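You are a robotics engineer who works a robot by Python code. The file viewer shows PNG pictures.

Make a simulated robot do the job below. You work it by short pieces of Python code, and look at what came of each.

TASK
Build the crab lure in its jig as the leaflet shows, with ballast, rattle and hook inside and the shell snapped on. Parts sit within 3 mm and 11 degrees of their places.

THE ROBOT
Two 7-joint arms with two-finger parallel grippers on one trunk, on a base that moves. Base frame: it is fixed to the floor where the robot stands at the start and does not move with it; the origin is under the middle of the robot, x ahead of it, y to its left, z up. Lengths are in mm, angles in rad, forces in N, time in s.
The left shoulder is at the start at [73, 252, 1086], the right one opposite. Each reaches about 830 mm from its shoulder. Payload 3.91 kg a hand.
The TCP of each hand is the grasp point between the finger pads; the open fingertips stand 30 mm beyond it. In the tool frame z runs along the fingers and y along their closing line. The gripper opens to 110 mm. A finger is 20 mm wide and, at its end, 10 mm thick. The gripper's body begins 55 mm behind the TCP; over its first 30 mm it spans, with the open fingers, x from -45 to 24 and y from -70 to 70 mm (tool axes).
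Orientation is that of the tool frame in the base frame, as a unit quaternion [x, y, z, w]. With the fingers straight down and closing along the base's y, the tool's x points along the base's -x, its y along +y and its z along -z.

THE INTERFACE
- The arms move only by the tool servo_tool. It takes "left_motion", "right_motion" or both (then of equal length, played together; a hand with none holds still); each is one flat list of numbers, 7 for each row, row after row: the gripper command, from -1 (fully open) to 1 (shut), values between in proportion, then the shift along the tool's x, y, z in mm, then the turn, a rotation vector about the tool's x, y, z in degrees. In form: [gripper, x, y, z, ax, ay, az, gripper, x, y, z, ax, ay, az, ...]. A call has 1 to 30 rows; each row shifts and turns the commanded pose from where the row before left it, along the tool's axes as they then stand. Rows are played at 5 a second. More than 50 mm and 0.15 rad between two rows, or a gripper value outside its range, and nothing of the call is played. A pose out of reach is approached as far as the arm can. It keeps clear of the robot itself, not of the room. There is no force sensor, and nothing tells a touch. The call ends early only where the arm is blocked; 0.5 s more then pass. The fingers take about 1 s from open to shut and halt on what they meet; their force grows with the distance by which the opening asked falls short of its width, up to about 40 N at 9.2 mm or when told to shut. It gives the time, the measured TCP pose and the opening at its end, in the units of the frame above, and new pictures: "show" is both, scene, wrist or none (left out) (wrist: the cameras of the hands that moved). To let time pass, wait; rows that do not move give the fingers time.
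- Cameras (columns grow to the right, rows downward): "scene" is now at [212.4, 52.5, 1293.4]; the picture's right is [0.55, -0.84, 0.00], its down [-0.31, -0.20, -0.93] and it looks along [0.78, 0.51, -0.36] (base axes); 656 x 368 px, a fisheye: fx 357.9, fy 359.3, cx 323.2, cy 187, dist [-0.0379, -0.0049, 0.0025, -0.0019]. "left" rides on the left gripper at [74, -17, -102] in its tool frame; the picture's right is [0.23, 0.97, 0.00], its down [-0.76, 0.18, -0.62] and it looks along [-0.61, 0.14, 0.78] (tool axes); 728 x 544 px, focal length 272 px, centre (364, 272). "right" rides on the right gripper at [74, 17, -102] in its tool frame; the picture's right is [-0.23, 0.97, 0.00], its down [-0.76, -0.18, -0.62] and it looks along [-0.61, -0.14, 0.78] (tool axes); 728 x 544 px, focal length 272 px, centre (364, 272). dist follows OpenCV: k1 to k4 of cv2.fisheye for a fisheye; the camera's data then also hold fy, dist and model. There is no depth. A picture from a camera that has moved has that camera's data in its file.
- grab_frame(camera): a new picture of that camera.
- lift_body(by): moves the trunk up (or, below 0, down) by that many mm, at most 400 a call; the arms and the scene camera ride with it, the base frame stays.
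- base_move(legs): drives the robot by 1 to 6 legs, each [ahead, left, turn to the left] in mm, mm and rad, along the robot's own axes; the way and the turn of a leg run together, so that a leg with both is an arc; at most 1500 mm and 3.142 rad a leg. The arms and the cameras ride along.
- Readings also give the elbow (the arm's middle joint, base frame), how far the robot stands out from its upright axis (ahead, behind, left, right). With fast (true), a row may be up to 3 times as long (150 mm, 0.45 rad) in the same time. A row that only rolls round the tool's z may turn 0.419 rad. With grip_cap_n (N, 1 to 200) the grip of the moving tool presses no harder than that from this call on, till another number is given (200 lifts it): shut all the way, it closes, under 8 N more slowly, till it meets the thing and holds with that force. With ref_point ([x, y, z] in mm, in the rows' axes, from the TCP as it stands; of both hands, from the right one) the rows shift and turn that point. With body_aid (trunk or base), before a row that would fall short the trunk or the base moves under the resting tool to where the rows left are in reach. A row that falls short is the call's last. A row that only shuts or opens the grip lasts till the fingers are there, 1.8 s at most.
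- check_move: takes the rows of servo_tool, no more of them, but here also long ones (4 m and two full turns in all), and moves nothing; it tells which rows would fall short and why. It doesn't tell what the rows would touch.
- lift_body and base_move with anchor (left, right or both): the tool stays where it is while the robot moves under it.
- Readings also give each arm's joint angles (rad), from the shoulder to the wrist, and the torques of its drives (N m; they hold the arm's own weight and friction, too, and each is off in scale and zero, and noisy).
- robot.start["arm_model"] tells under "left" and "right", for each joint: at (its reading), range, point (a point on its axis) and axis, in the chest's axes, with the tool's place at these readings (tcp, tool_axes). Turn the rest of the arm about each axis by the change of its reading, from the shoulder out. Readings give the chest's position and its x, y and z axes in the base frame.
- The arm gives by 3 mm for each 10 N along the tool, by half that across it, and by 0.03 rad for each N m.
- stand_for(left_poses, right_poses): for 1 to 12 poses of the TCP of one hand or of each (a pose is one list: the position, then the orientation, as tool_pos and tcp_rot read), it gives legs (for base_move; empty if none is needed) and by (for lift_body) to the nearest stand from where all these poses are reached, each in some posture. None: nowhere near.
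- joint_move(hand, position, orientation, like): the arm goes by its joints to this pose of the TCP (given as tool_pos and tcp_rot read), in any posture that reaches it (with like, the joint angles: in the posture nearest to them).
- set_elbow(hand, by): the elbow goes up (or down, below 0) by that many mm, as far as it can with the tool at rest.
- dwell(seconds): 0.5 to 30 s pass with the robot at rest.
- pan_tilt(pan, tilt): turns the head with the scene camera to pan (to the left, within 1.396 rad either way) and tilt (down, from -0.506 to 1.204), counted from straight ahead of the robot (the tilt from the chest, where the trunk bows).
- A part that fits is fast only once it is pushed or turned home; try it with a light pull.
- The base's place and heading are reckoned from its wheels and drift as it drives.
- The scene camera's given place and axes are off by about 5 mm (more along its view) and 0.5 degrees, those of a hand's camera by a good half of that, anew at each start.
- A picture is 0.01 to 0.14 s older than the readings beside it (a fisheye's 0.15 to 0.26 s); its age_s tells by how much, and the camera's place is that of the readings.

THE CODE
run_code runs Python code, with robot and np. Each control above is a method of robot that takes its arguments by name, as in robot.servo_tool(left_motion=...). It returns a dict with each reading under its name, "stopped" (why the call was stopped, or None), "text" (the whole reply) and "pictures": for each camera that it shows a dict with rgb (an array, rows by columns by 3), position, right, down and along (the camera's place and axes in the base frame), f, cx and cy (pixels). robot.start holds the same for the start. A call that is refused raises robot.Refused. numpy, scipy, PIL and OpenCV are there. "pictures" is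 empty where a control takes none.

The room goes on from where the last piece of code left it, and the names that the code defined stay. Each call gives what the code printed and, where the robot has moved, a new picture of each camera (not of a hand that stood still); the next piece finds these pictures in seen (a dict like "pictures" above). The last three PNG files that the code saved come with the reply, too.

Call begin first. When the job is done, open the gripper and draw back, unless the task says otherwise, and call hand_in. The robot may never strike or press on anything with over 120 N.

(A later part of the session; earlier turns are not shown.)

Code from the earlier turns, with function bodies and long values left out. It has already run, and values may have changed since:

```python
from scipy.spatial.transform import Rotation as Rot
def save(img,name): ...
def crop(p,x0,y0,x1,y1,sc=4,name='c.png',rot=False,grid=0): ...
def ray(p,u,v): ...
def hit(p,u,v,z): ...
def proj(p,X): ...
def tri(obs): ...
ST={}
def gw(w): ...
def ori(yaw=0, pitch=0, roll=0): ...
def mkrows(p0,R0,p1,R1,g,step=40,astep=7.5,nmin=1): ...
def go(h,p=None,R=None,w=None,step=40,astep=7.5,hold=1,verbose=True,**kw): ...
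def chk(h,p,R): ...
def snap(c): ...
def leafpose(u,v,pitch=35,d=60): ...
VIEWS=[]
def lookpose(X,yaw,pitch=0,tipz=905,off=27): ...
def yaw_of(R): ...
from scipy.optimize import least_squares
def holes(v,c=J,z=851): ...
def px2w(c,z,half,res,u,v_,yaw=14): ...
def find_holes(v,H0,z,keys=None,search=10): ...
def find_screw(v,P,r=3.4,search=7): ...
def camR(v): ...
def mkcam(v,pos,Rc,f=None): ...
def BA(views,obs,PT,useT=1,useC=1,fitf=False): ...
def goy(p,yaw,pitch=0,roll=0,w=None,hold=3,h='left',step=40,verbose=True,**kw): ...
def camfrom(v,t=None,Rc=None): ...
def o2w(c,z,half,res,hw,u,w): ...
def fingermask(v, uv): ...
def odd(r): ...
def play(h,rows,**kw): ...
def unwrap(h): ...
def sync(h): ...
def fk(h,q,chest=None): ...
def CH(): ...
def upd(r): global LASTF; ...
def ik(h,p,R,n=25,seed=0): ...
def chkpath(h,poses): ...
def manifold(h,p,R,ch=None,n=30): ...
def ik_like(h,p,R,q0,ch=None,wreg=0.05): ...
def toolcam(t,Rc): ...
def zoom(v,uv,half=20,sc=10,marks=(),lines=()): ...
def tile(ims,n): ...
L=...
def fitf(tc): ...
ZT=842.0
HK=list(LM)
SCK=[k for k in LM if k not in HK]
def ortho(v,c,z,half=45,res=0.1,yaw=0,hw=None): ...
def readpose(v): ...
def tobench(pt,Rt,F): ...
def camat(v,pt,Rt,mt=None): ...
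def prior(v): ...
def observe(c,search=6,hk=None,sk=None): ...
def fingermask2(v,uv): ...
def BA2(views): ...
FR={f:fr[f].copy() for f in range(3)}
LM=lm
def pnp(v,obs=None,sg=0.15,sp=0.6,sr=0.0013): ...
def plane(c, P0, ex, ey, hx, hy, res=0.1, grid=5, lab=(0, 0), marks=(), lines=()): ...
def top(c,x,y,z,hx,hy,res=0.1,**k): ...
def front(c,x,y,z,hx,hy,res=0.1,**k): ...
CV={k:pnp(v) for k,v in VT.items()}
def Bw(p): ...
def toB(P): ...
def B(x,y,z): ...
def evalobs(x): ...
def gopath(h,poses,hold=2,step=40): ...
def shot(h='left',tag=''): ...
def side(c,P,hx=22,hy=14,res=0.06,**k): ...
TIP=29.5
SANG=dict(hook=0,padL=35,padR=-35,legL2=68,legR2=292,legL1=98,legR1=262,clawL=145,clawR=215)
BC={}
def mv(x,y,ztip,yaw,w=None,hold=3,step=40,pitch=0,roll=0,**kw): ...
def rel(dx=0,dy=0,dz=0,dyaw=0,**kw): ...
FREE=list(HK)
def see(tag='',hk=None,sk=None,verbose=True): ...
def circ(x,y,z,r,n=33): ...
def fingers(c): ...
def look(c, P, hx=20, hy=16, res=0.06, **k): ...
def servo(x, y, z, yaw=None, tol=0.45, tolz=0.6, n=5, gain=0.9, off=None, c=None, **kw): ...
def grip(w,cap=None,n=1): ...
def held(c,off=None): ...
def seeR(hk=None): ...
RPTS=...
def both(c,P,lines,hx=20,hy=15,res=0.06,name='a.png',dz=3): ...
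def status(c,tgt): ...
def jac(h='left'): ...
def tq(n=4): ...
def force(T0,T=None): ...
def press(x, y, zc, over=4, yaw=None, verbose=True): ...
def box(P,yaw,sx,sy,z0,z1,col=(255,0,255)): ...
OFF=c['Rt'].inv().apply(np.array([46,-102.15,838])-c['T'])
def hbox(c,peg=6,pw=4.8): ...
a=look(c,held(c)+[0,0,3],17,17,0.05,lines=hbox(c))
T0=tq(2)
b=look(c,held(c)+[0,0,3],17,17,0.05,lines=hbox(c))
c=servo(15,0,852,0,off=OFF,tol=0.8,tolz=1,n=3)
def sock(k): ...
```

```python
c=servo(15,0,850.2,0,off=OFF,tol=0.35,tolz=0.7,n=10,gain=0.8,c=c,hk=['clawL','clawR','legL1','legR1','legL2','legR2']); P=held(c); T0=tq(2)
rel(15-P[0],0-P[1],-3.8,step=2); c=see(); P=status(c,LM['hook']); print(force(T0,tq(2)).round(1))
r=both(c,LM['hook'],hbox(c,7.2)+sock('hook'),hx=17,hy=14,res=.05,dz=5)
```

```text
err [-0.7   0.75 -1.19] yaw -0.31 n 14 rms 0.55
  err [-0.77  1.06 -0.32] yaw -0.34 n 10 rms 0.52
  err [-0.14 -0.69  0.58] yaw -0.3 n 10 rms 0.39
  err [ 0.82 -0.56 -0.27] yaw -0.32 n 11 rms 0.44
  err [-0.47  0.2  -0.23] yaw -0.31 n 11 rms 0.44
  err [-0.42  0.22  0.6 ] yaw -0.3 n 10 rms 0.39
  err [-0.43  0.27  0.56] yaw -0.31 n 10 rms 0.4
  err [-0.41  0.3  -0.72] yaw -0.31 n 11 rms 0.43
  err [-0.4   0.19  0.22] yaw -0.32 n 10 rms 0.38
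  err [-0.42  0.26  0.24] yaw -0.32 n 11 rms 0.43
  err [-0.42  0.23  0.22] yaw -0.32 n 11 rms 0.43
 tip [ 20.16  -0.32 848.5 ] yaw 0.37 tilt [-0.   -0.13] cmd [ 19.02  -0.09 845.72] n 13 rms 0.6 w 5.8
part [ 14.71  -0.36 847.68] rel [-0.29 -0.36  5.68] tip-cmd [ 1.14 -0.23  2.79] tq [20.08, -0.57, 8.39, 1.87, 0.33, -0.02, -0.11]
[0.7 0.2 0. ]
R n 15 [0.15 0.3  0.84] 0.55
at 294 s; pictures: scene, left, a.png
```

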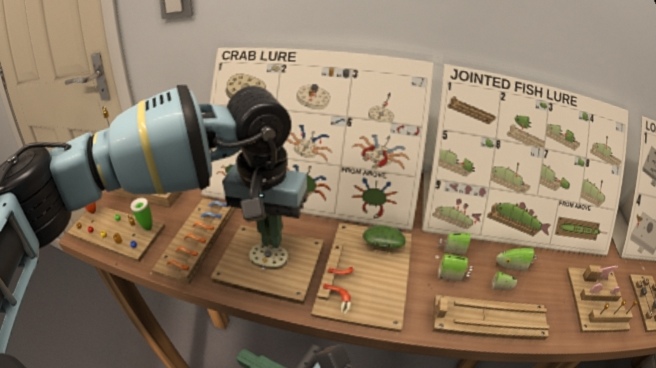

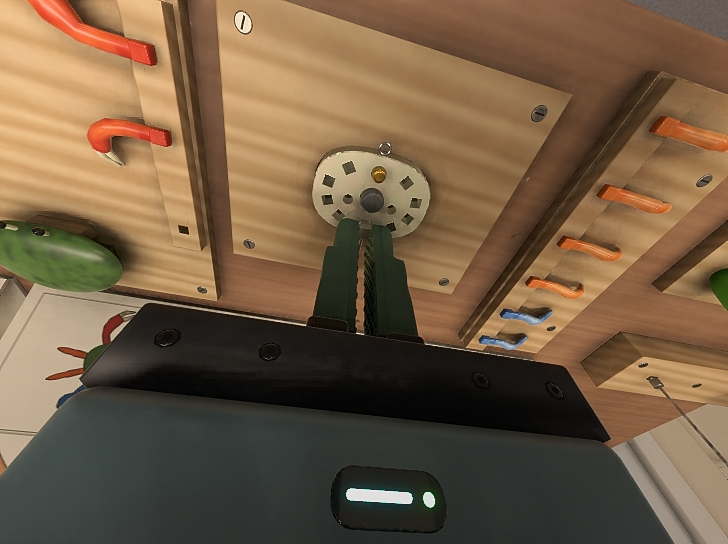

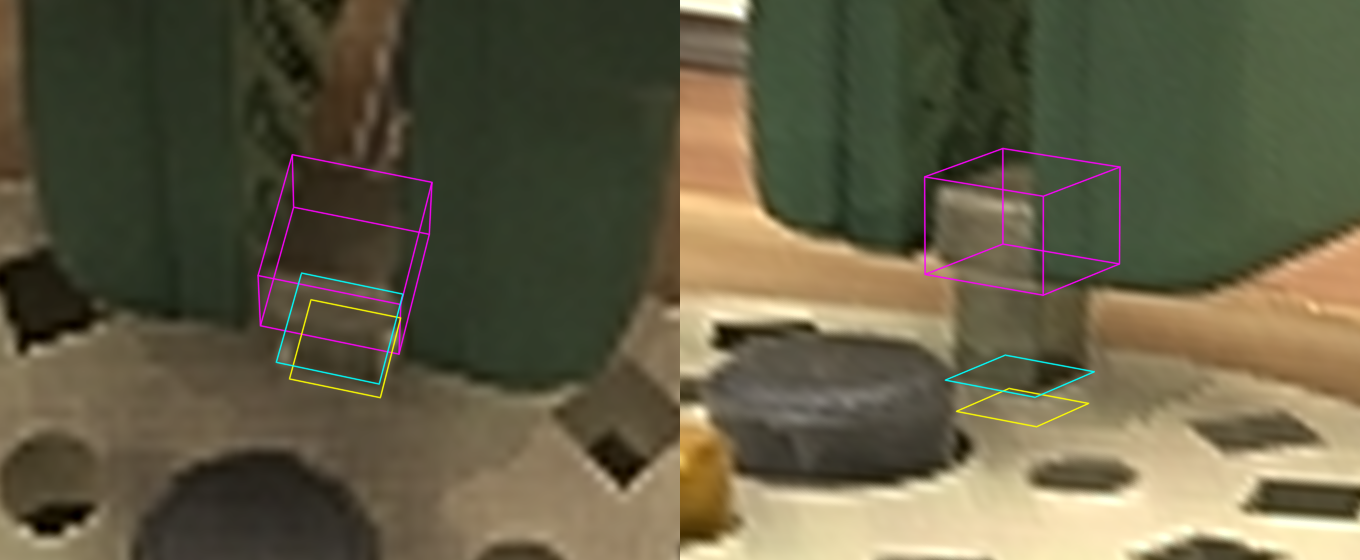

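```python
print({k:(proj(c,LM[k])[0]-uv).round(1).tolist() for k,uv in c['obs'].items()})
FREE.remove('hook')
for i in range(4):
    rel(0,0,-2,step=2); c=see(verbose=False); P=status(c,LM['hook']); print('  F',force(T0,tq(2)).round(1))
r=both(c,LM['hook'],hbox(c,7.2)+sock('hook'),hx=17,hy=14,res=.05,dz=5)
```

```text
{'hook': [1.8, 0.2], 'legL2': [0.2, -0.3], 'legR2': [0.1, 0.6], 'legL1': [-0.1, -0.3], 'legR1': [-0.1, 0.8], 'clawL': [-0.4, -0.2], 'clawR': [-0.4, 0.6], 'pinR': [-0.1, 0.4], 'sBL': [-0.0, -0.0], 'sBR': [0.4, -0.6], 'sFL': [0.2, 0.1], 'sFR': [1.8, -0.1], 'lF': [-0.0, -0.0]}
part [ 14.67   0.16 844.79] rel [-0.33  0.16  2.79] tip-cmd [1.11 0.29 1.9 ] tq [20.17, 0.28, 8.25, 1.81, 0.25, 0.11, -0.11]
  F [ 0.8 -0.9  0.2]
part [ 14.85   0.28 842.04] rel [-0.15  0.28  0.04] tip-cmd [1.28 0.41 1.14] tq [19.74, -0.18, 8.43, 1.97, 0.19, -0.03, -0.11]
  F [ 0.3 -0.3  0.3]
part [ 14.79   0.22 842.02] rel [-0.21  0.22  0.02] tip-cmd [1.22 0.35 3.1 ] tq [18.93, -0.24, 7.82, 1.97, 0.24, -0.06, -0.1]
  F [ 0.3 -0.2  2.3]
part [ 14.63   0.1  842.  ] rel [-0.37  0.1  -0.  ] tip-cmd [1.06 0.24 5.12] tq [16.43, -0.02, 6.13, 2.6, 0.62, 0.09, -0.05]
  F [2.3 0.4 6.4]
R n 14 [0.29 0.21 0.68] 0.49
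at 300 s; pictures: scene, left, a.png
```

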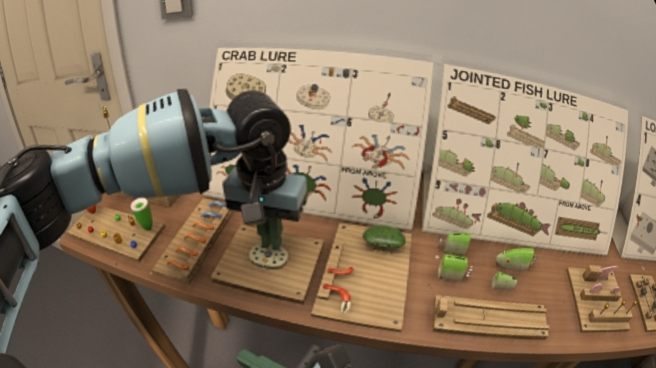

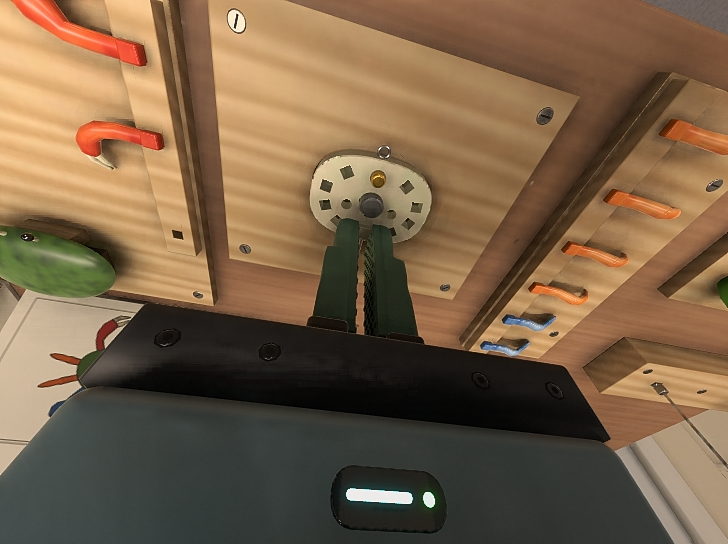

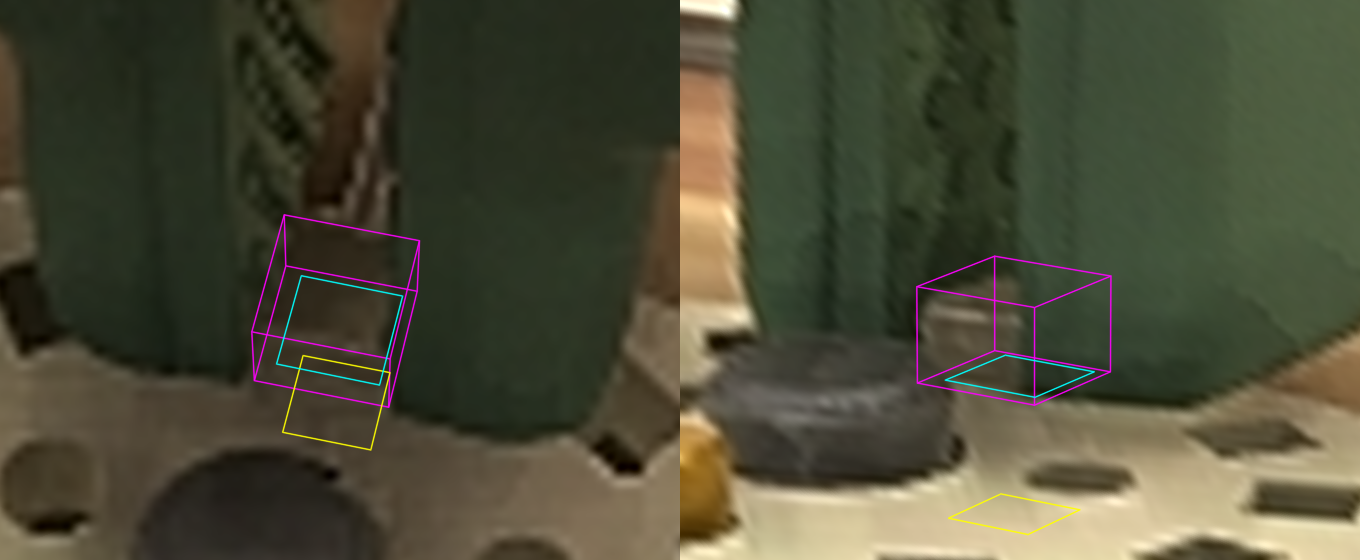

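```python
for dz in (-2,4,3,2):
    rel(0,0,dz,step=2); c=see(verbose=False); P=status(c,LM['hook']); print('  F',force(T0,tq(2)).round(1))
r=both(c,LM['hook'],hbox(c,7.2)+sock('hook'),hx=17,hy=14,res=.05,dz=5)
```

```text
part [ 14.56   0.13 841.57] rel [-0.44  0.13 -0.43] tip-cmd [0.98 0.25 6.7 ] tq [15.03, 0.55, 5.08, 1.86, 0.16, 0.17, -0.09]
  F [ 0.7 -0.9  9.8]
part [ 14.52   0.28 841.66] rel [-0.48  0.28 -0.34] tip-cmd [0.95 0.4  2.78] tq [18.12, 1.06, 7.13, 1.79, 0.11, 0.39, -0.09]
  F [ 1.3 -2.3  3.1]
part [ 14.78   0.45 843.2 ] rel [-0.22  0.45  1.2 ] tip-cmd [1.21 0.58 1.33] tq [20.65, -0.49, 8.82, 2.27, 0.15, 0.02, -0.11]
  F [ 0.2 -0.4 -0.6]
part [ 13.96   0.22 845.59] rel [-1.04  0.22  3.59] tip-cmd [0.39 0.33 1.73] tq [19.65, -0.05, 8.77, 2.03, 0.33, 0.14, -0.09]
  F [ 1.5 -0.5 -0.1]
R n 8 [0.63 0.25 0.53] 0.11
at 306 s; pictures: scene, left, a.png
```

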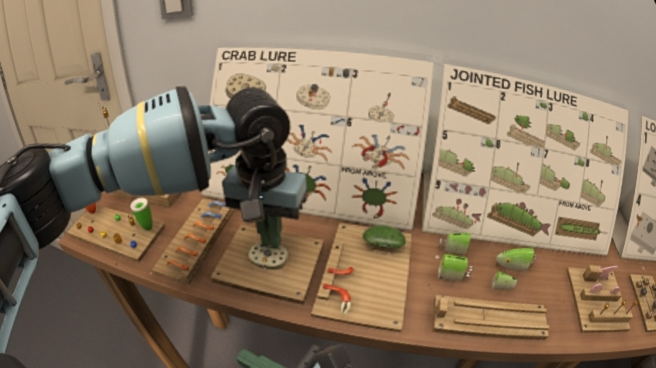

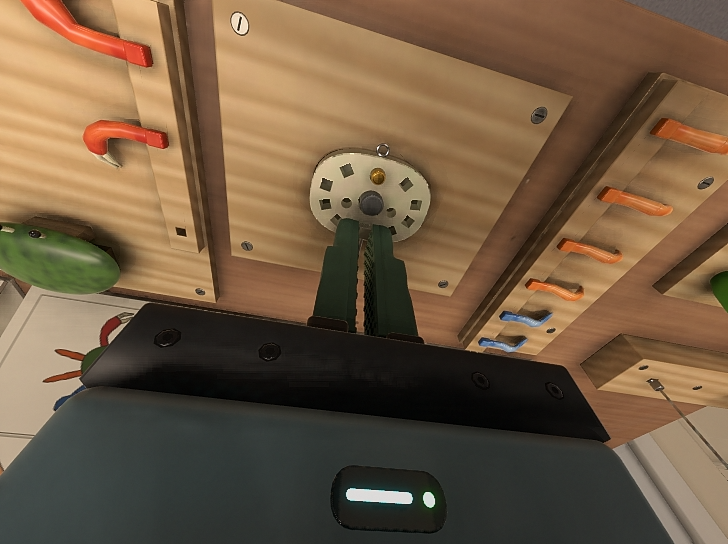

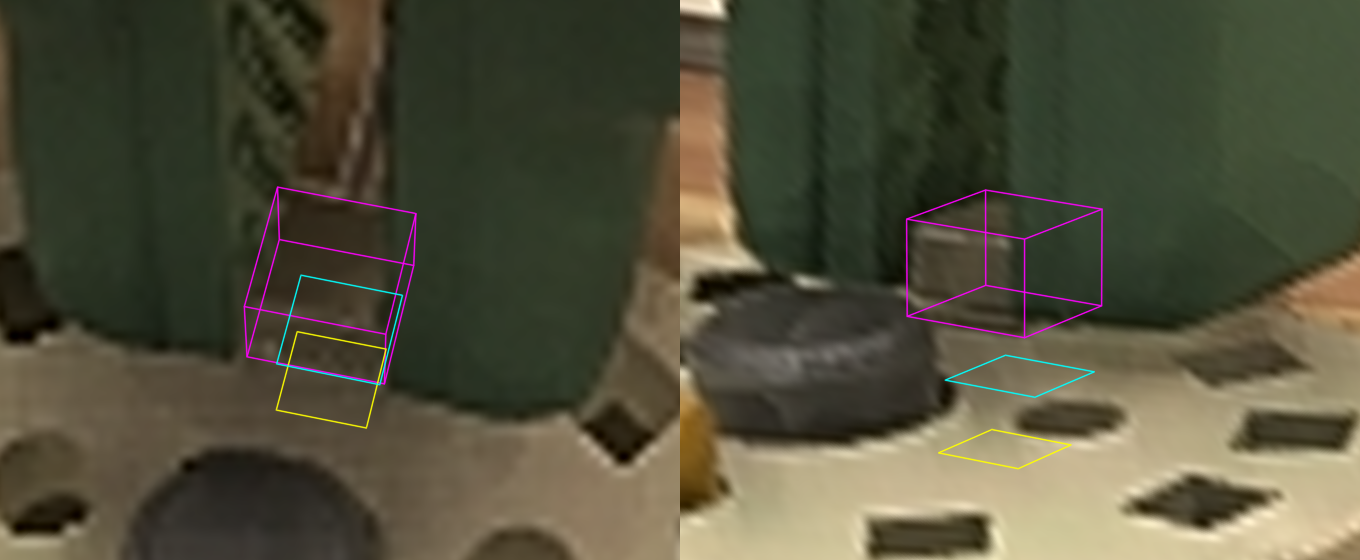

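```python
rel(0.5,0,-3,step=1.5); c=see(verbose=False,hk=[]); P=status(c,LM['hook']); print('  F',force(T0,tq(2)).round(1))
rel(0,0,-3,step=1.5); c=see(verbose=False,hk=[]); P=status(c,LM['hook']); print('  F',force(T0,tq(2)).round(1))
rel(0,0,1.5); grip(15,n=2); rel(dz=8,step=4,hold=0); rel(dz=25,step=10); c=see(hk=[])
def bodypose(c,keys=None,verbose=True):
    keys=keys or FREE
    ks=[k for k in keys if not fingermask2(c,proj(c,LM[k])[0])]
    f=find_holes(c,{k:LM[k] for k in HK},ZT,ks,search=3); E=np.array([f[k][2]-LM[k] for k in ks])[:,:2]; Pk=np.array([LM[k][:2] for k in ks])
    A=np.zeros((2*len(ks),3)); A[0::2,0]=1;A[1::2,1]=1;A[0::2,2]=-Pk[:,1];A[1::2,2]=Pk[:,0]
    x=np.linalg.lstsq(A,E.ravel(),rcond=None)[0]; print('body shift',x[:2].round(2),'turn',np.degrees(x[2]).round(2),'res',np.abs(A@x-E.ravel()).max().round(2),len(ks)); return x
bodypose(c)
r=seeR(); save(side(r,(0,0,846),45,22,0.07,marks=[LM[k] for k in FREE]),'a.png')
```

```text
part [ 14.71   0.63 843.44] rel [-0.29  0.63  1.44] tip-cmd [0.64 0.75 2.56] tq [20.0, 0.23, 8.56, 1.76, 0.19, -0.12, -0.08]
  F [-0.2 -0.2  0.3]
part [ 14.87   0.68 841.67] rel [-0.13  0.68 -0.33] tip-cmd [0.79 0.79 3.8 ] tq [18.9, -0.27, 7.47, 2.11, 0.27, -0.07, -0.09]
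  F [0.3 0.2 2.9]
width 15.0
 tip [ 19.53   0.4  874.25] yaw 0.23 tilt [0.25 0.01] cmd [ 19.52  -0.09 873.22] n 4 rms 0.2 w 15.0
body shift [-0.14  0.26] turn 0.64 res 0.13 10
at 313 s; pictures: scene, left, a.png
```

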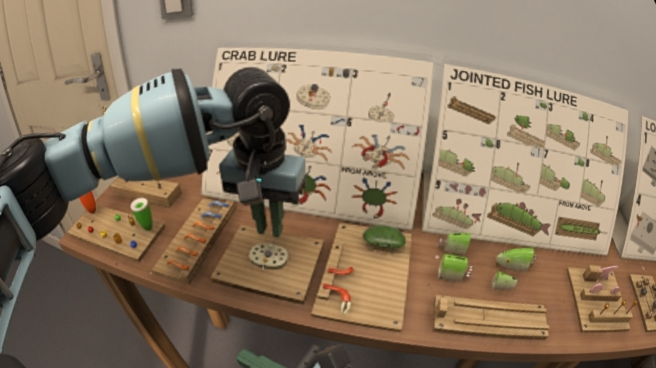

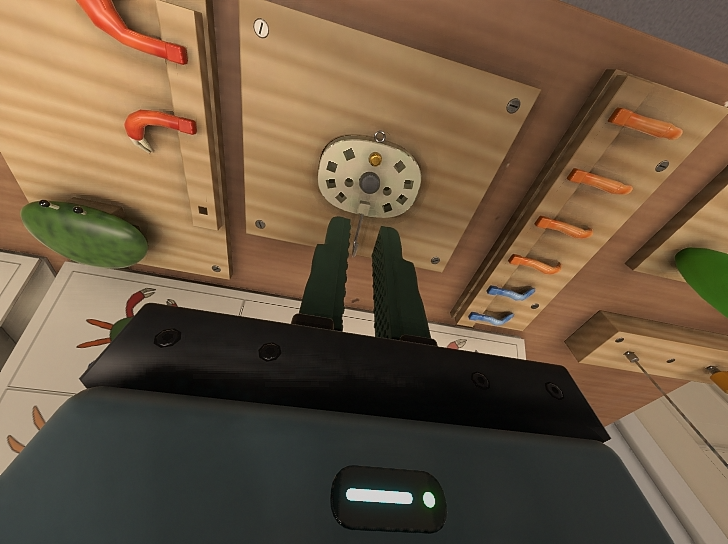

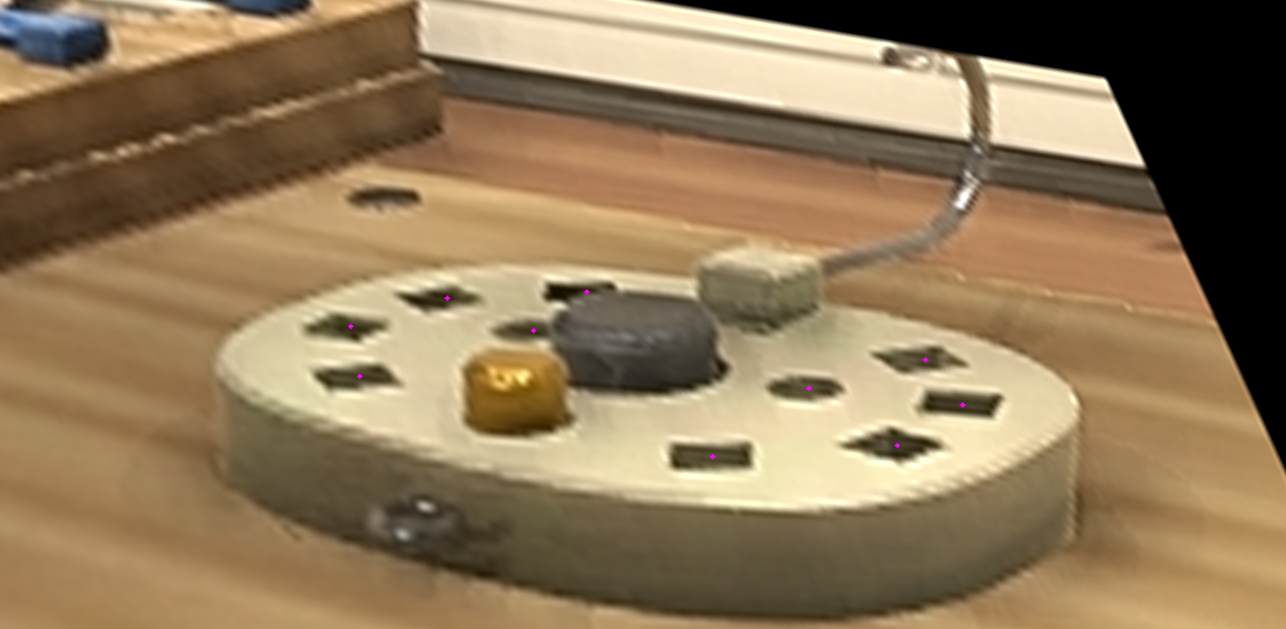

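```python
LM0={k:LM[k].copy() for k in HK}; BP=np.zeros(3); SANG0=dict(SANG)
def setbody(b):
    global BP
    BP=np.array(b,float); R=Rot.from_euler('z',BP[2],degrees=True)
    for k in HK: LM[k]=R.apply(LM0[k])+[BP[0],BP[1],0]
    for k in SANG0: SANG[k]=SANG0[k]+BP[2]
setbody([-0.14,0.26,0.64])
def pnp2(v,sg=0.15):
    pt,Rt=tobench(*readpose(v),FR[2]); obs=v['obs']; ks=list(obs)
    if not ks: return camat(v,pt,Rt)
    U=np.array([obs[k] for k in ks]); ish=np.array([k in HK for k in ks]); P0=np.array([LM0[k] if k in HK else LM[k] for k in ks])
    def f(x):
        b=BP+x[6:]; P=P0.copy(); P[ish]=Rot.from_euler('z',b[2],degrees=True).apply(P0[ish]).reshape(-1,3)+[b[0],b[1],0]
        c=camat(v,pt+x[:3],Rot.from_rotvec(x[3:6])*Rt); return np.r_[(proj(c,P)-U).ravel()/sg,x[:3]/.7,x[3:6]/.0013,x[6:]/[.2,.2,.4]]
    xs=[1,1,1,.005,.005,.005,1,1,1]
    s=least_squares(f,np.zeros(9),x_scale=xs); s=least_squares(f,s.x,loss='cauchy',f_scale=2.5,x_scale=xs)
    c=camat(v,pt+s.x[:3],Rot.from_rotvec(s.x[3:6])*Rt); c['rms']=np.sqrt(np.mean(s.fun[:-9]**2))*sg; c['n']=(int(ish.sum()),int((~ish).sum())); c['d']=s.x[:3]; c['body']=BP+s.x[6:]
    return c
def see(tag='',hk=None,sk=None,verbose=True):
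    v=shot('left',tag); v['obs']=observe(prior(v),search=3,hk=FREE if hk is None else hk,sk=sk); c=pnp2(v)
    if c.get('n',(0,0))[0]>=4 and c['n'][1]>=3 and c['rms']<0.3: setbody(0.5*BP+0.5*c['body'])
    tip=c['T']+c['Rt'].apply([0,0,TIP]); c['tip']=tip; z=c['Rt'].apply([0,0,1])
    c['yaw']=(yaw_of(c['Rt'])-BC['yaw']+180)%360-180+BC['yaw']
    if verbose: print(tag,'tip',tip.round(2),'yaw',round(c['yaw'],2),'tilt',np.degrees(z[:2]).round(2),'cmd',np.round([BC['x'],BC['y'],BC['z']],2),'n',c.get('n'),'rms',round(c.get('rms',0),2),'w',ST['left']['w'],'body',BP.round(2))
    return c
RPTS=RPTS[:5]+RPTS[6:10]+[np.array([-82,127,838.]),np.array([-82,112,838.]),np.array([-66,-75,830.])]
c=see(); c=see()
r=both(c,LM['hook'],box(LM['hook'],0,7,7,0,4.5),hx=17,hy=14,res=.05,dz=5)
# refine the rear screw of the leg rack
ob=[]
for v in VIEWS:
    if v['h']=='left' and len(v.get('obs',{}))>=6 and v['tag']!='servo':
        cc=pnp(v,{k:u for k,u in v['obs'].items() if k in SCK and k!='lB'}); uv=proj(cc,LM['lB'])[0]
        if not fingermask2(cc,uv) and sum(k in SCK for k in v['obs'])>=4:
            try:
                uv,ok,Pc=find_screw(cc,np.array([77,176,830.]),search=5); ob.append(Pc)
            except Exception as e: pass
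print(np.round(ob,1),LM['lB'])
```

```text
tip [ 19.47   0.5  874.21] yaw 0.29 tilt [ 0.26 -0.05] cmd [ 19.52  -0.09 873.22] n (10, 5) rms 0.14 w 15.0 body [-0.17  0.28  0.67]
 tip [ 19.51   0.43 874.27] yaw 0.24 tilt [ 0.24 -0.01] cmd [ 19.52  -0.09 873.22] n (10, 4) rms 0.12 w 15.0 body [-0.16  0.28  0.66]
R n 12 [0.52 0.3  0.46] 0.09
[[ 78.5 174.3 830. ]
 [ 78.1 174.5 830. ]
 [ 77.9 174.1 830. ]
 [ 78.  176.6 830. ]
 [ 77.9 175.9 830. ]
 [ 78.1 174.5 830. ]
 [ 78.  174.6 830. ]
 [ 78.1 174.5 830. ]
 [ 78.  174.5 830. ]
 [ 78.  174.5 830. ]
 [ 78.2 174.8 830. ]
 [ 78.1 174.9 830. ]
 [ 78.2 174.9 830. ]
 [ 78.1 174.7 830. ]
 [ 78.1 174.6 830. ]
 [ 78.1 175.  830. ]
 [ 77.8 174.9 830. ]
 [ 78.1 174.8 830. ]
 [ 78.1 174.3 830. ]
 [ 77.9 174.6 830. ]
 [ 77.9 174.6 830. ]
 [ 78.  174.4 830. ]
 [ 78.1 174.6 830. ]
 [ 78.  174.5 830. ]
 [ 77.8 174.5 830. ]
 [ 77.8 174.4 830. ]
 [ 77.7 174.8 830. ]
 [ 77.8 174.6 830. ]
 [ 77.9 175.1 830. ]
 [ 77.9 174.6 830. ]
 [ 77.9 175.  830. ]
 [ 78.  174.7 830. ]
 [ 77.6 174.9 830. ]
 [ 78.1 175.2 830. ]] [ 77.92555325 175.59486839 830.8978487 ]
at 313 s; pictures: a.png
```

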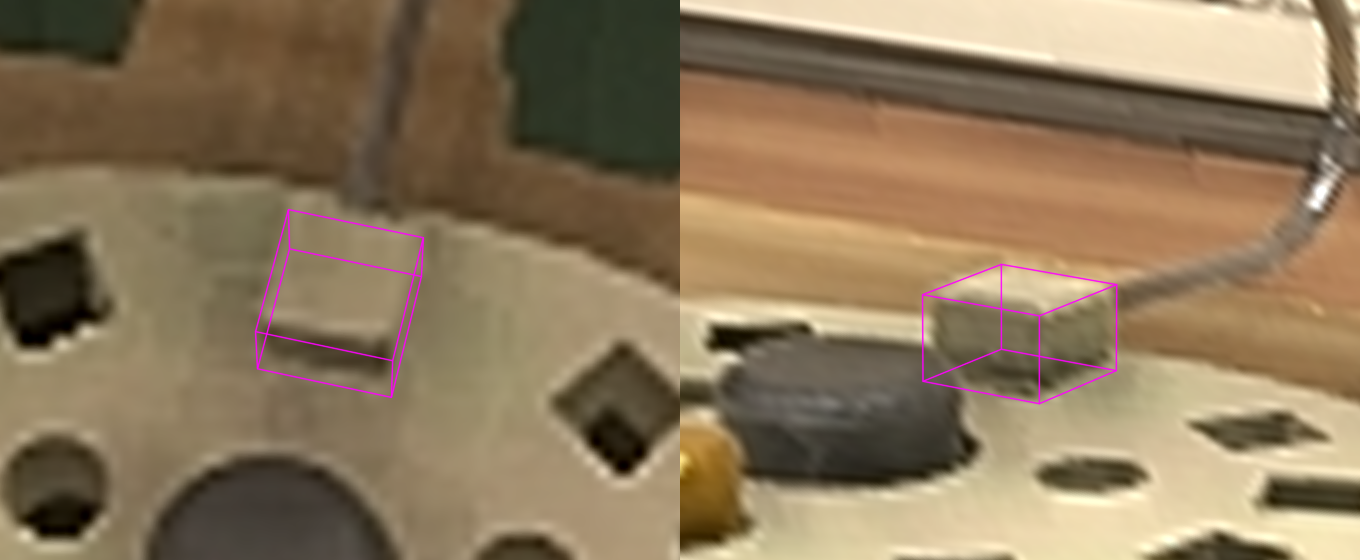

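```python
a=plane(r,(30,0.55,850),(1,0,0),(0,0,1),23,14,0.065,grid=2,lab=(15,850))
b=plane(CV['r-10,-150,925,20,62'],(46,-117,846),(0,-1,0),(0,0,1),23,14,0.065,grid=2,lab=(15,850))
save(np.hstack([a,b]),'a.png')
```

```text
at 313 s; pictures: a.png
```

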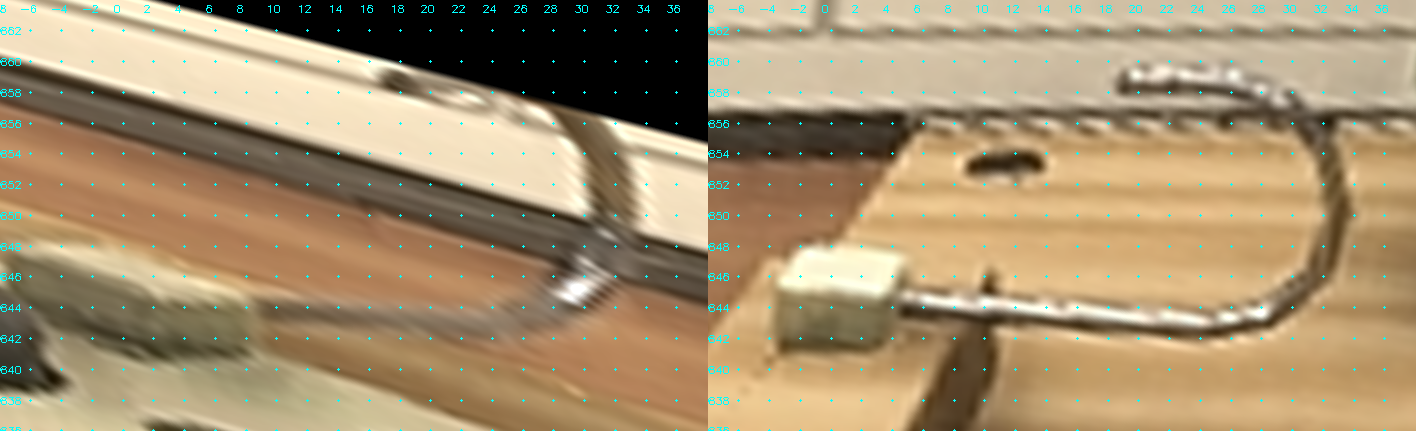

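```python
LM['lB']=np.array([78,174.7,830.])
mv(17.5,0.3,872,0); grip(0,15,2); rel(dz=-17,step=8)
c=servo(17.5,0.4,850,tol=.7,tolz=1); T0=tq(3); RS=[]
for dz in (-2.5,-1.5,-1.5,-1.5,-1.5,-1.5,-1.5):
    rel(dz=dz,step=2); c=see(verbose=False); f=force(T0,tq(2)); print(c['tip'].round(2),round(c['tip'][2]-BC['z'],2),f.round(1),c['n'],round(c['rms'],2)); RS.append(seeR())
    if f[2]>17: break
rel(dz=18,step=5); c=see(); r=seeR()
L=box(LM['hook'],0,7,7,4.5,4.5)
save(tile([look(x,LM['hook']+[0,0,3],11,8,.033,lines=L) for x in (RS[0],RS[2],RS[-1],r)],2),'a.png')
```

```text
width 0.2
  err [-0.47 -0.18 -7.61] yaw 0 n (10, 4) rms 0.14
Traceback (most recent call last):
  File "code72", line 4, in <module>
    c=servo(17.5,0.4,850,tol=.7,tolz=1); T0=tq(3); RS=[]
  File "code47", line 10, in servo
    if np.abs(e).max()>6: raise RuntimeError('large error')
                          ^^^^^^^^^^^^^^^^^^^^^^^^^^^^^^^^^
RuntimeError: large error
at 317 s; pictures: scene, left
```

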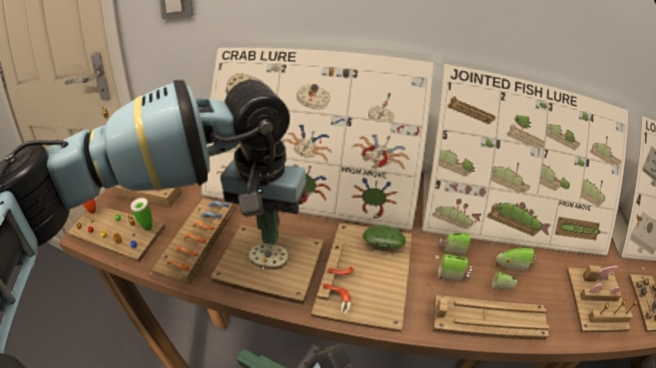

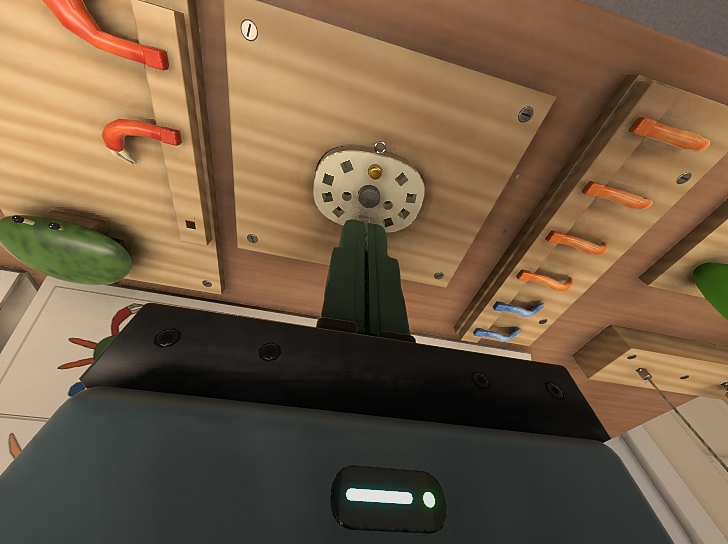

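```python
def servo(x,y,z,yaw=None,tol=0.45,tolz=0.6,n=5,gain=0.85,off=None,c=None,quiet=False,**kw):
    off=np.array([0,0,TIP]) if off is None else np.array(off,float)
    for i in range(n+1):
        if c is None or i: c=see('servo',verbose=False,**kw)
        tg=np.array([x,y,z]) if not isinstance(x,str) else LM[x]+[0,0,z]
        P=c['T']+c['Rt'].apply(off); e=tg-P; ey=0 if yaw is None else yaw-c['yaw']
        done=(np.abs(e[:2]).max()<tol and abs(e[2])<tolz and abs(ey)<0.7) or i==n
        if done or not quiet: print('  err',e.round(2),'yaw',round(ey,2),'n',c.get('n'),'rms',round(c.get('rms',0),2),'it',i)
        if done: break
        if np.abs(e[:2]).max()>6 or abs(e[2])>14: raise RuntimeError('large error')
        d=e*gain
        if e[2]<-4: d[2]=e[2]+1.5
        rel(*d,dyaw=ey if abs(ey)>0.7 else 0,step=8)
    return c
c=servo(17.5,0.4,850,tol=.7,tolz=1); T0=tq(3); RS=[]
for dz in (-2.5,-1.5,-1.5,-1.5,-1.5,-1.5,-1.5):
    rel(dz=dz,step=2); c=see(verbose=False); f=force(T0,tq(2)); print(c['tip'].round(2),round(c['tip'][2]-BC['z'],2),f.round(1),c['n'],round(c['rms'],2)); RS.append(seeR())
    if f[2]>17: break
rel(dz=18,step=5); c=see(); r=seeR()
L=box(LM['hook'],0,7,7,4.5,4.5)
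save(tile([look(x,LM['hook']+[0,0,3],11,8,.033,lines=L) for x in (RS[0],RS[2],RS[-1],r)],2),'a.png')
```

```text
err [-0.46 -0.17 -7.6 ] yaw 0 n (10, 4) rms 0.14 it 0
  err [-0.47 -0.17 -1.  ] yaw 0 n (8, 4) rms 0.13 it 1
[ 18.08   0.51 848.36] 1.96 [-0.1 -0.2 -0.1] (8, 5) 0.15
[ 18.02   0.51 846.37] 1.47 [-0.  -0.  -0.3] (8, 5) 0.16
[ 18.11   0.4  846.02] 2.62 [ 0.2 -0.2  1.6] (8, 5) 0.15
[ 18.07   0.46 845.89] 3.99 [ 0.7 -1.5  4.1] (8, 5) 0.14
[ 18.18   0.56 845.67] 5.27 [ 0.4 -1.2  8.2] (8, 5) 0.14
[ 18.03   0.38 845.61] 6.72 [ 1.3  1.  10.9] (8, 5) 0.14
[ 17.85   0.11 845.69] 8.29 [ 1.5 -0.3 13.1] (8, 5) 0.15
 tip [ 17.5    0.73 857.88] yaw 0.28 tilt [ 0.24 -0.02] cmd [ 17.11   0.16 855.4 ] n (10, 5) rms 0.13 w 0.2 body [-0.35  0.06  0.53]
at 330 s; pictures: scene, a.png
```

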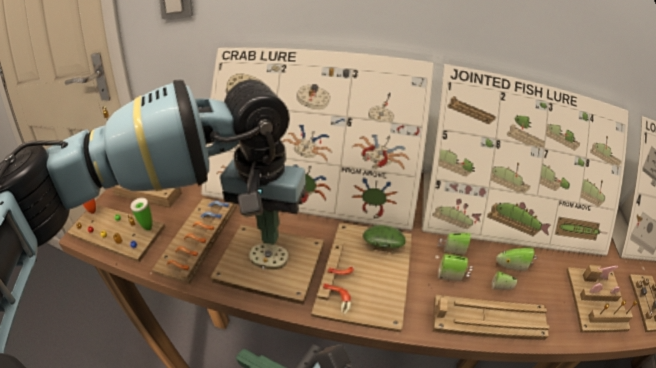

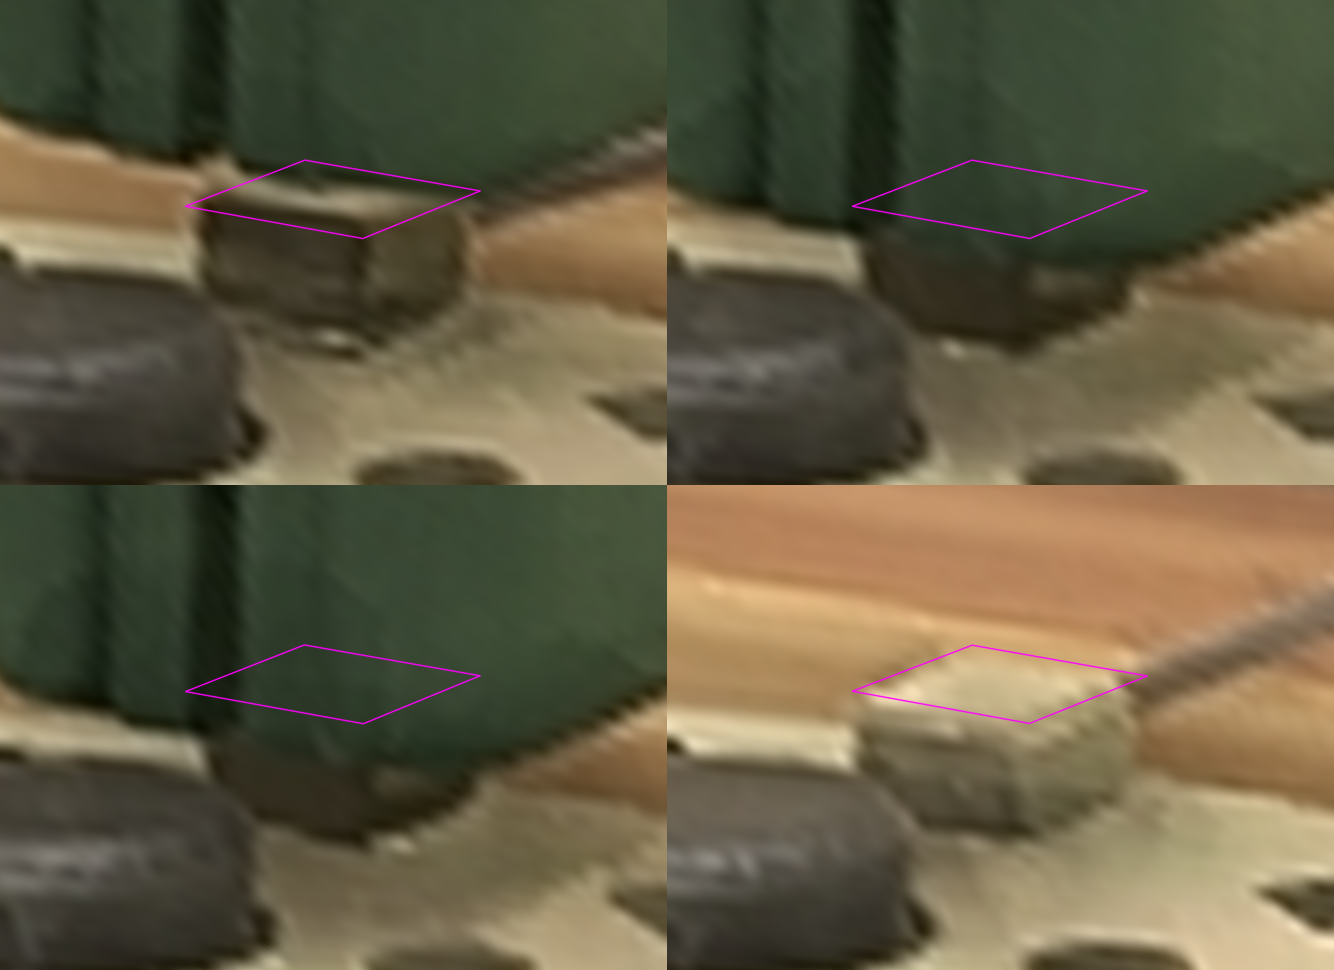

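```python
c=servo(17.0,0.2,849,tol=.8,tolz=1,quiet=True); T0=tq(2)
for dz in (-6,-3,-3,-2):
    rel(dz=dz,step=2); c=see(verbose=False); f=force(T0,tq(2)); print(c['tip'].round(2),round(c['tip'][2]-BC['z'],2),f.round(1),c['n'],round(c['rms'],2))
    if f[2]>27: break
rel(dz=22,step=4); c=see(); r0=seeR()
grip(16); rel(3.3,0,0); c=servo(20.3,0.2,843.3,tol=.6,tolz=.6,quiet=True); grip(0,10,3); c=see('regrip'); r1=seeR()
rel(dz=2.2,step=1); c=see('pull'); r2=seeR()
save(tile([look(x,LM['hook']+[-4,-4,3],17,9,.04,marks=[LM[k] for k in FREE]) for x in (r0,r1,r2)],1),'a.png')
```

```text
err [ 0.29 -0.04  0.59] yaw 0 n (8, 4) rms 0.1 it 3
[ 17.15  -0.02 845.79] 4.46 [-0.1  0.1  5.6] (8, 4) 0.15
[ 17.26  -0.35 845.69] 7.36 [-0.6  0.5  9.9] (8, 5) 0.17
[ 17.48  -0.37 845.5 ] 10.17 [-0.4  0.  15.3] (8, 4) 0.17
[ 17.68  -0.37 845.41] 12.08 [-1.2  0.4 19. ] (8, 4) 0.19
 tip [ 16.77  -0.35 856.93] yaw 0.21 tilt [0.17 0.  ] cmd [ 16.43  -0.53 855.33] n (9, 4) rms 0.09 w 0.2 body [-0.24 -0.35  0.32]
width 16.0
  err [ 0.43 -0.62  0.27] yaw 0 n (7, 4) rms 0.12 it 5
width 6.2
regrip tip [ 20.1   -0.3  843.09] yaw 0.28 tilt [0.19 0.  ] cmd [ 19.65  -0.99 841.92] n (7, 3) rms 0.1 w 6.2 body [-0.48 -0.3   0.29]
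pull tip [ 20.22  -0.14 845.01] yaw 0.31 tilt [ 0.17 -0.03] cmd [ 19.65  -0.99 844.12] n (7, 5) rms 0.14 w 6.2 body [-0.47 -0.26  0.3 ]
at 352 s; pictures: scene, left, a.png
```

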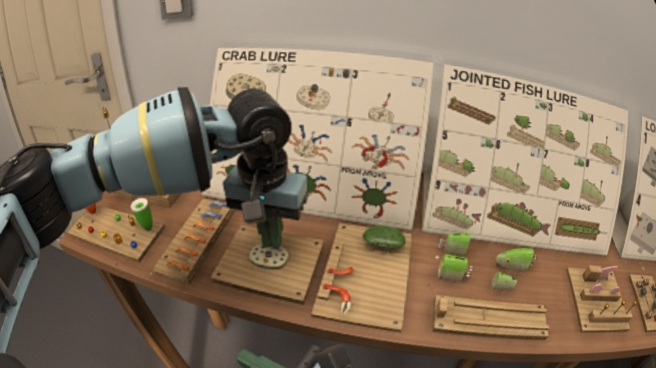

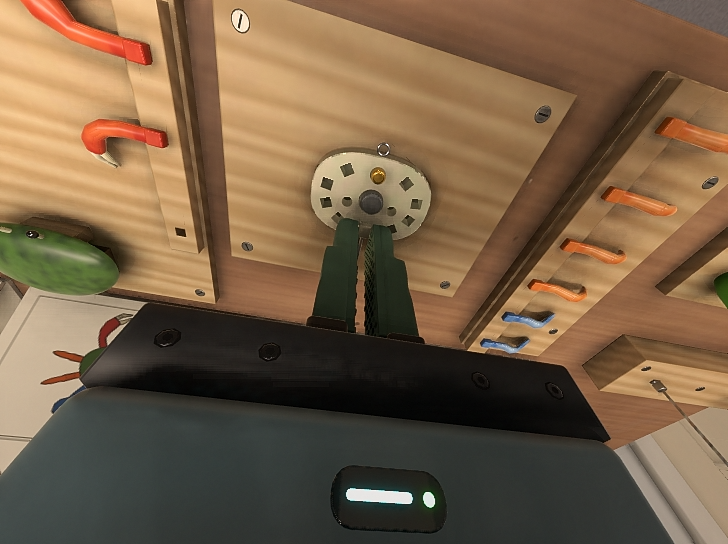

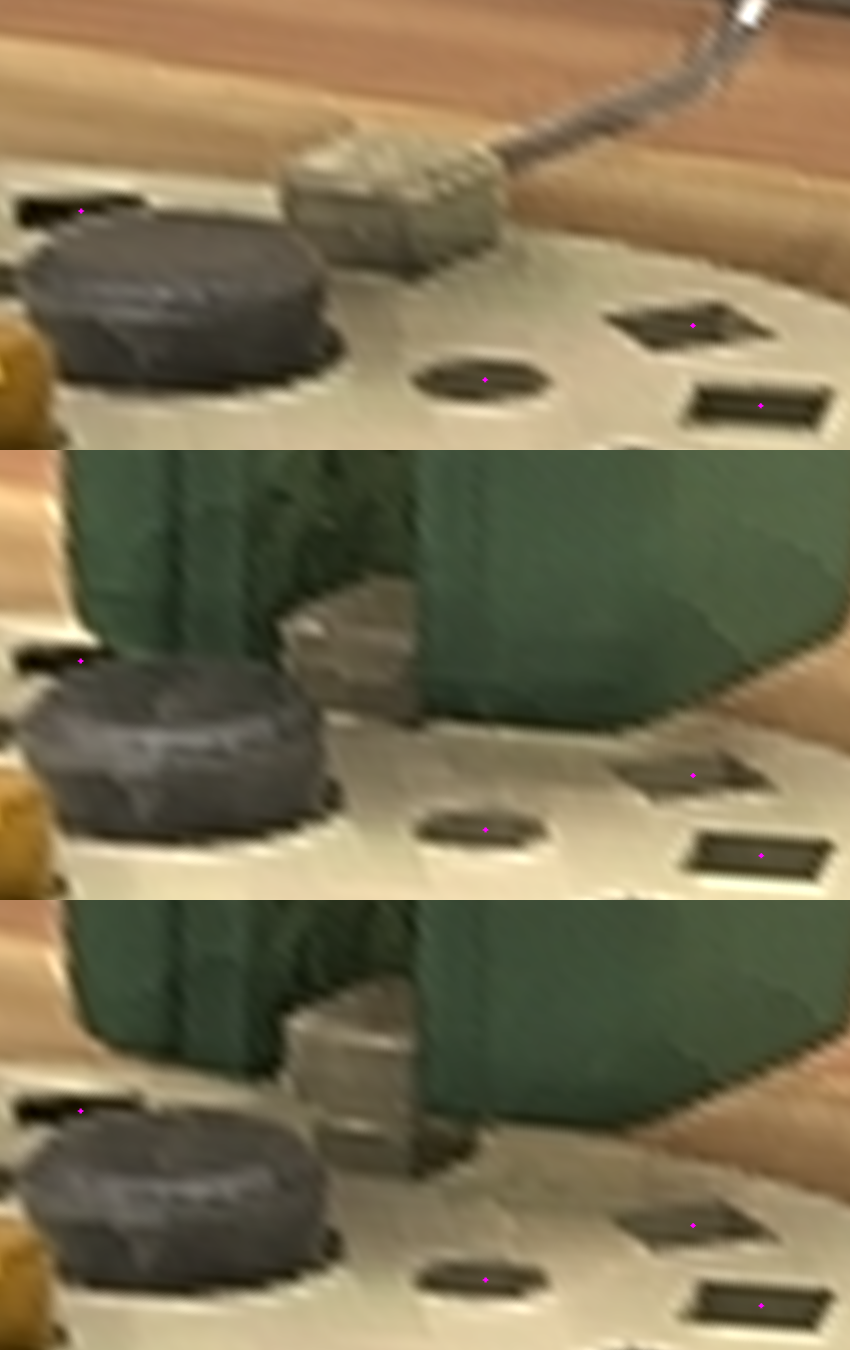

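```python
rel(dz=-5,step=2); c=see('down'); grip(15,n=2); rel(dz=10,step=4,hold=0); rel(dz=25,step=10); c=see()
r=seeR(); a=look(r,LM['hook']+[-4,-4,3],17,9,.04,marks=[LM[k] for k in FREE])
LEGX=[-65,-33,-1,31,63,95]; LEGY=119.8
mv(-20,60,885,60,hold=0); mv(-65,LEGY+5.5,872,90,w=17,hold=2); mv(-65,LEGY+5.5,853,90,hold=5)
c=servo(-65,LEGY+5.5,852,90,tol=.8,tolz=1.5)
b=look(c,(-65,LEGY,843),17,17,0.04,lines=box((-65,LEGY,838),90,6.6,6.6,0,4.5)+fingers(c))
save(np.vstack([a,b]),'a.png')
```

```text
down tip [ 20.55   0.15 842.85] yaw 0.25 tilt [ 0.11 -0.  ] cmd [ 19.65  -0.99 839.12] n (7, 3) rms 0.06 w 6.2 body [-0.2  -0.2   0.18]
width 15.3
 tip [ 20.32  -0.48 876.43] yaw 0.27 tilt [ 0.16 -0.04] cmd [ 19.65  -0.99 874.12] n (10, 4) rms 0.11 w 15.3 body [-0.07 -0.09  0.19]
  err [ 1.61 -1.61 -1.04] yaw -0.06 n (0, 3) rms 0.15 it 0
  err [-0.73 -0.01 -1.24] yaw -0.12 n (0, 2) rms 0.0 it 1
at 362 s; pictures: scene, left, a.png
```

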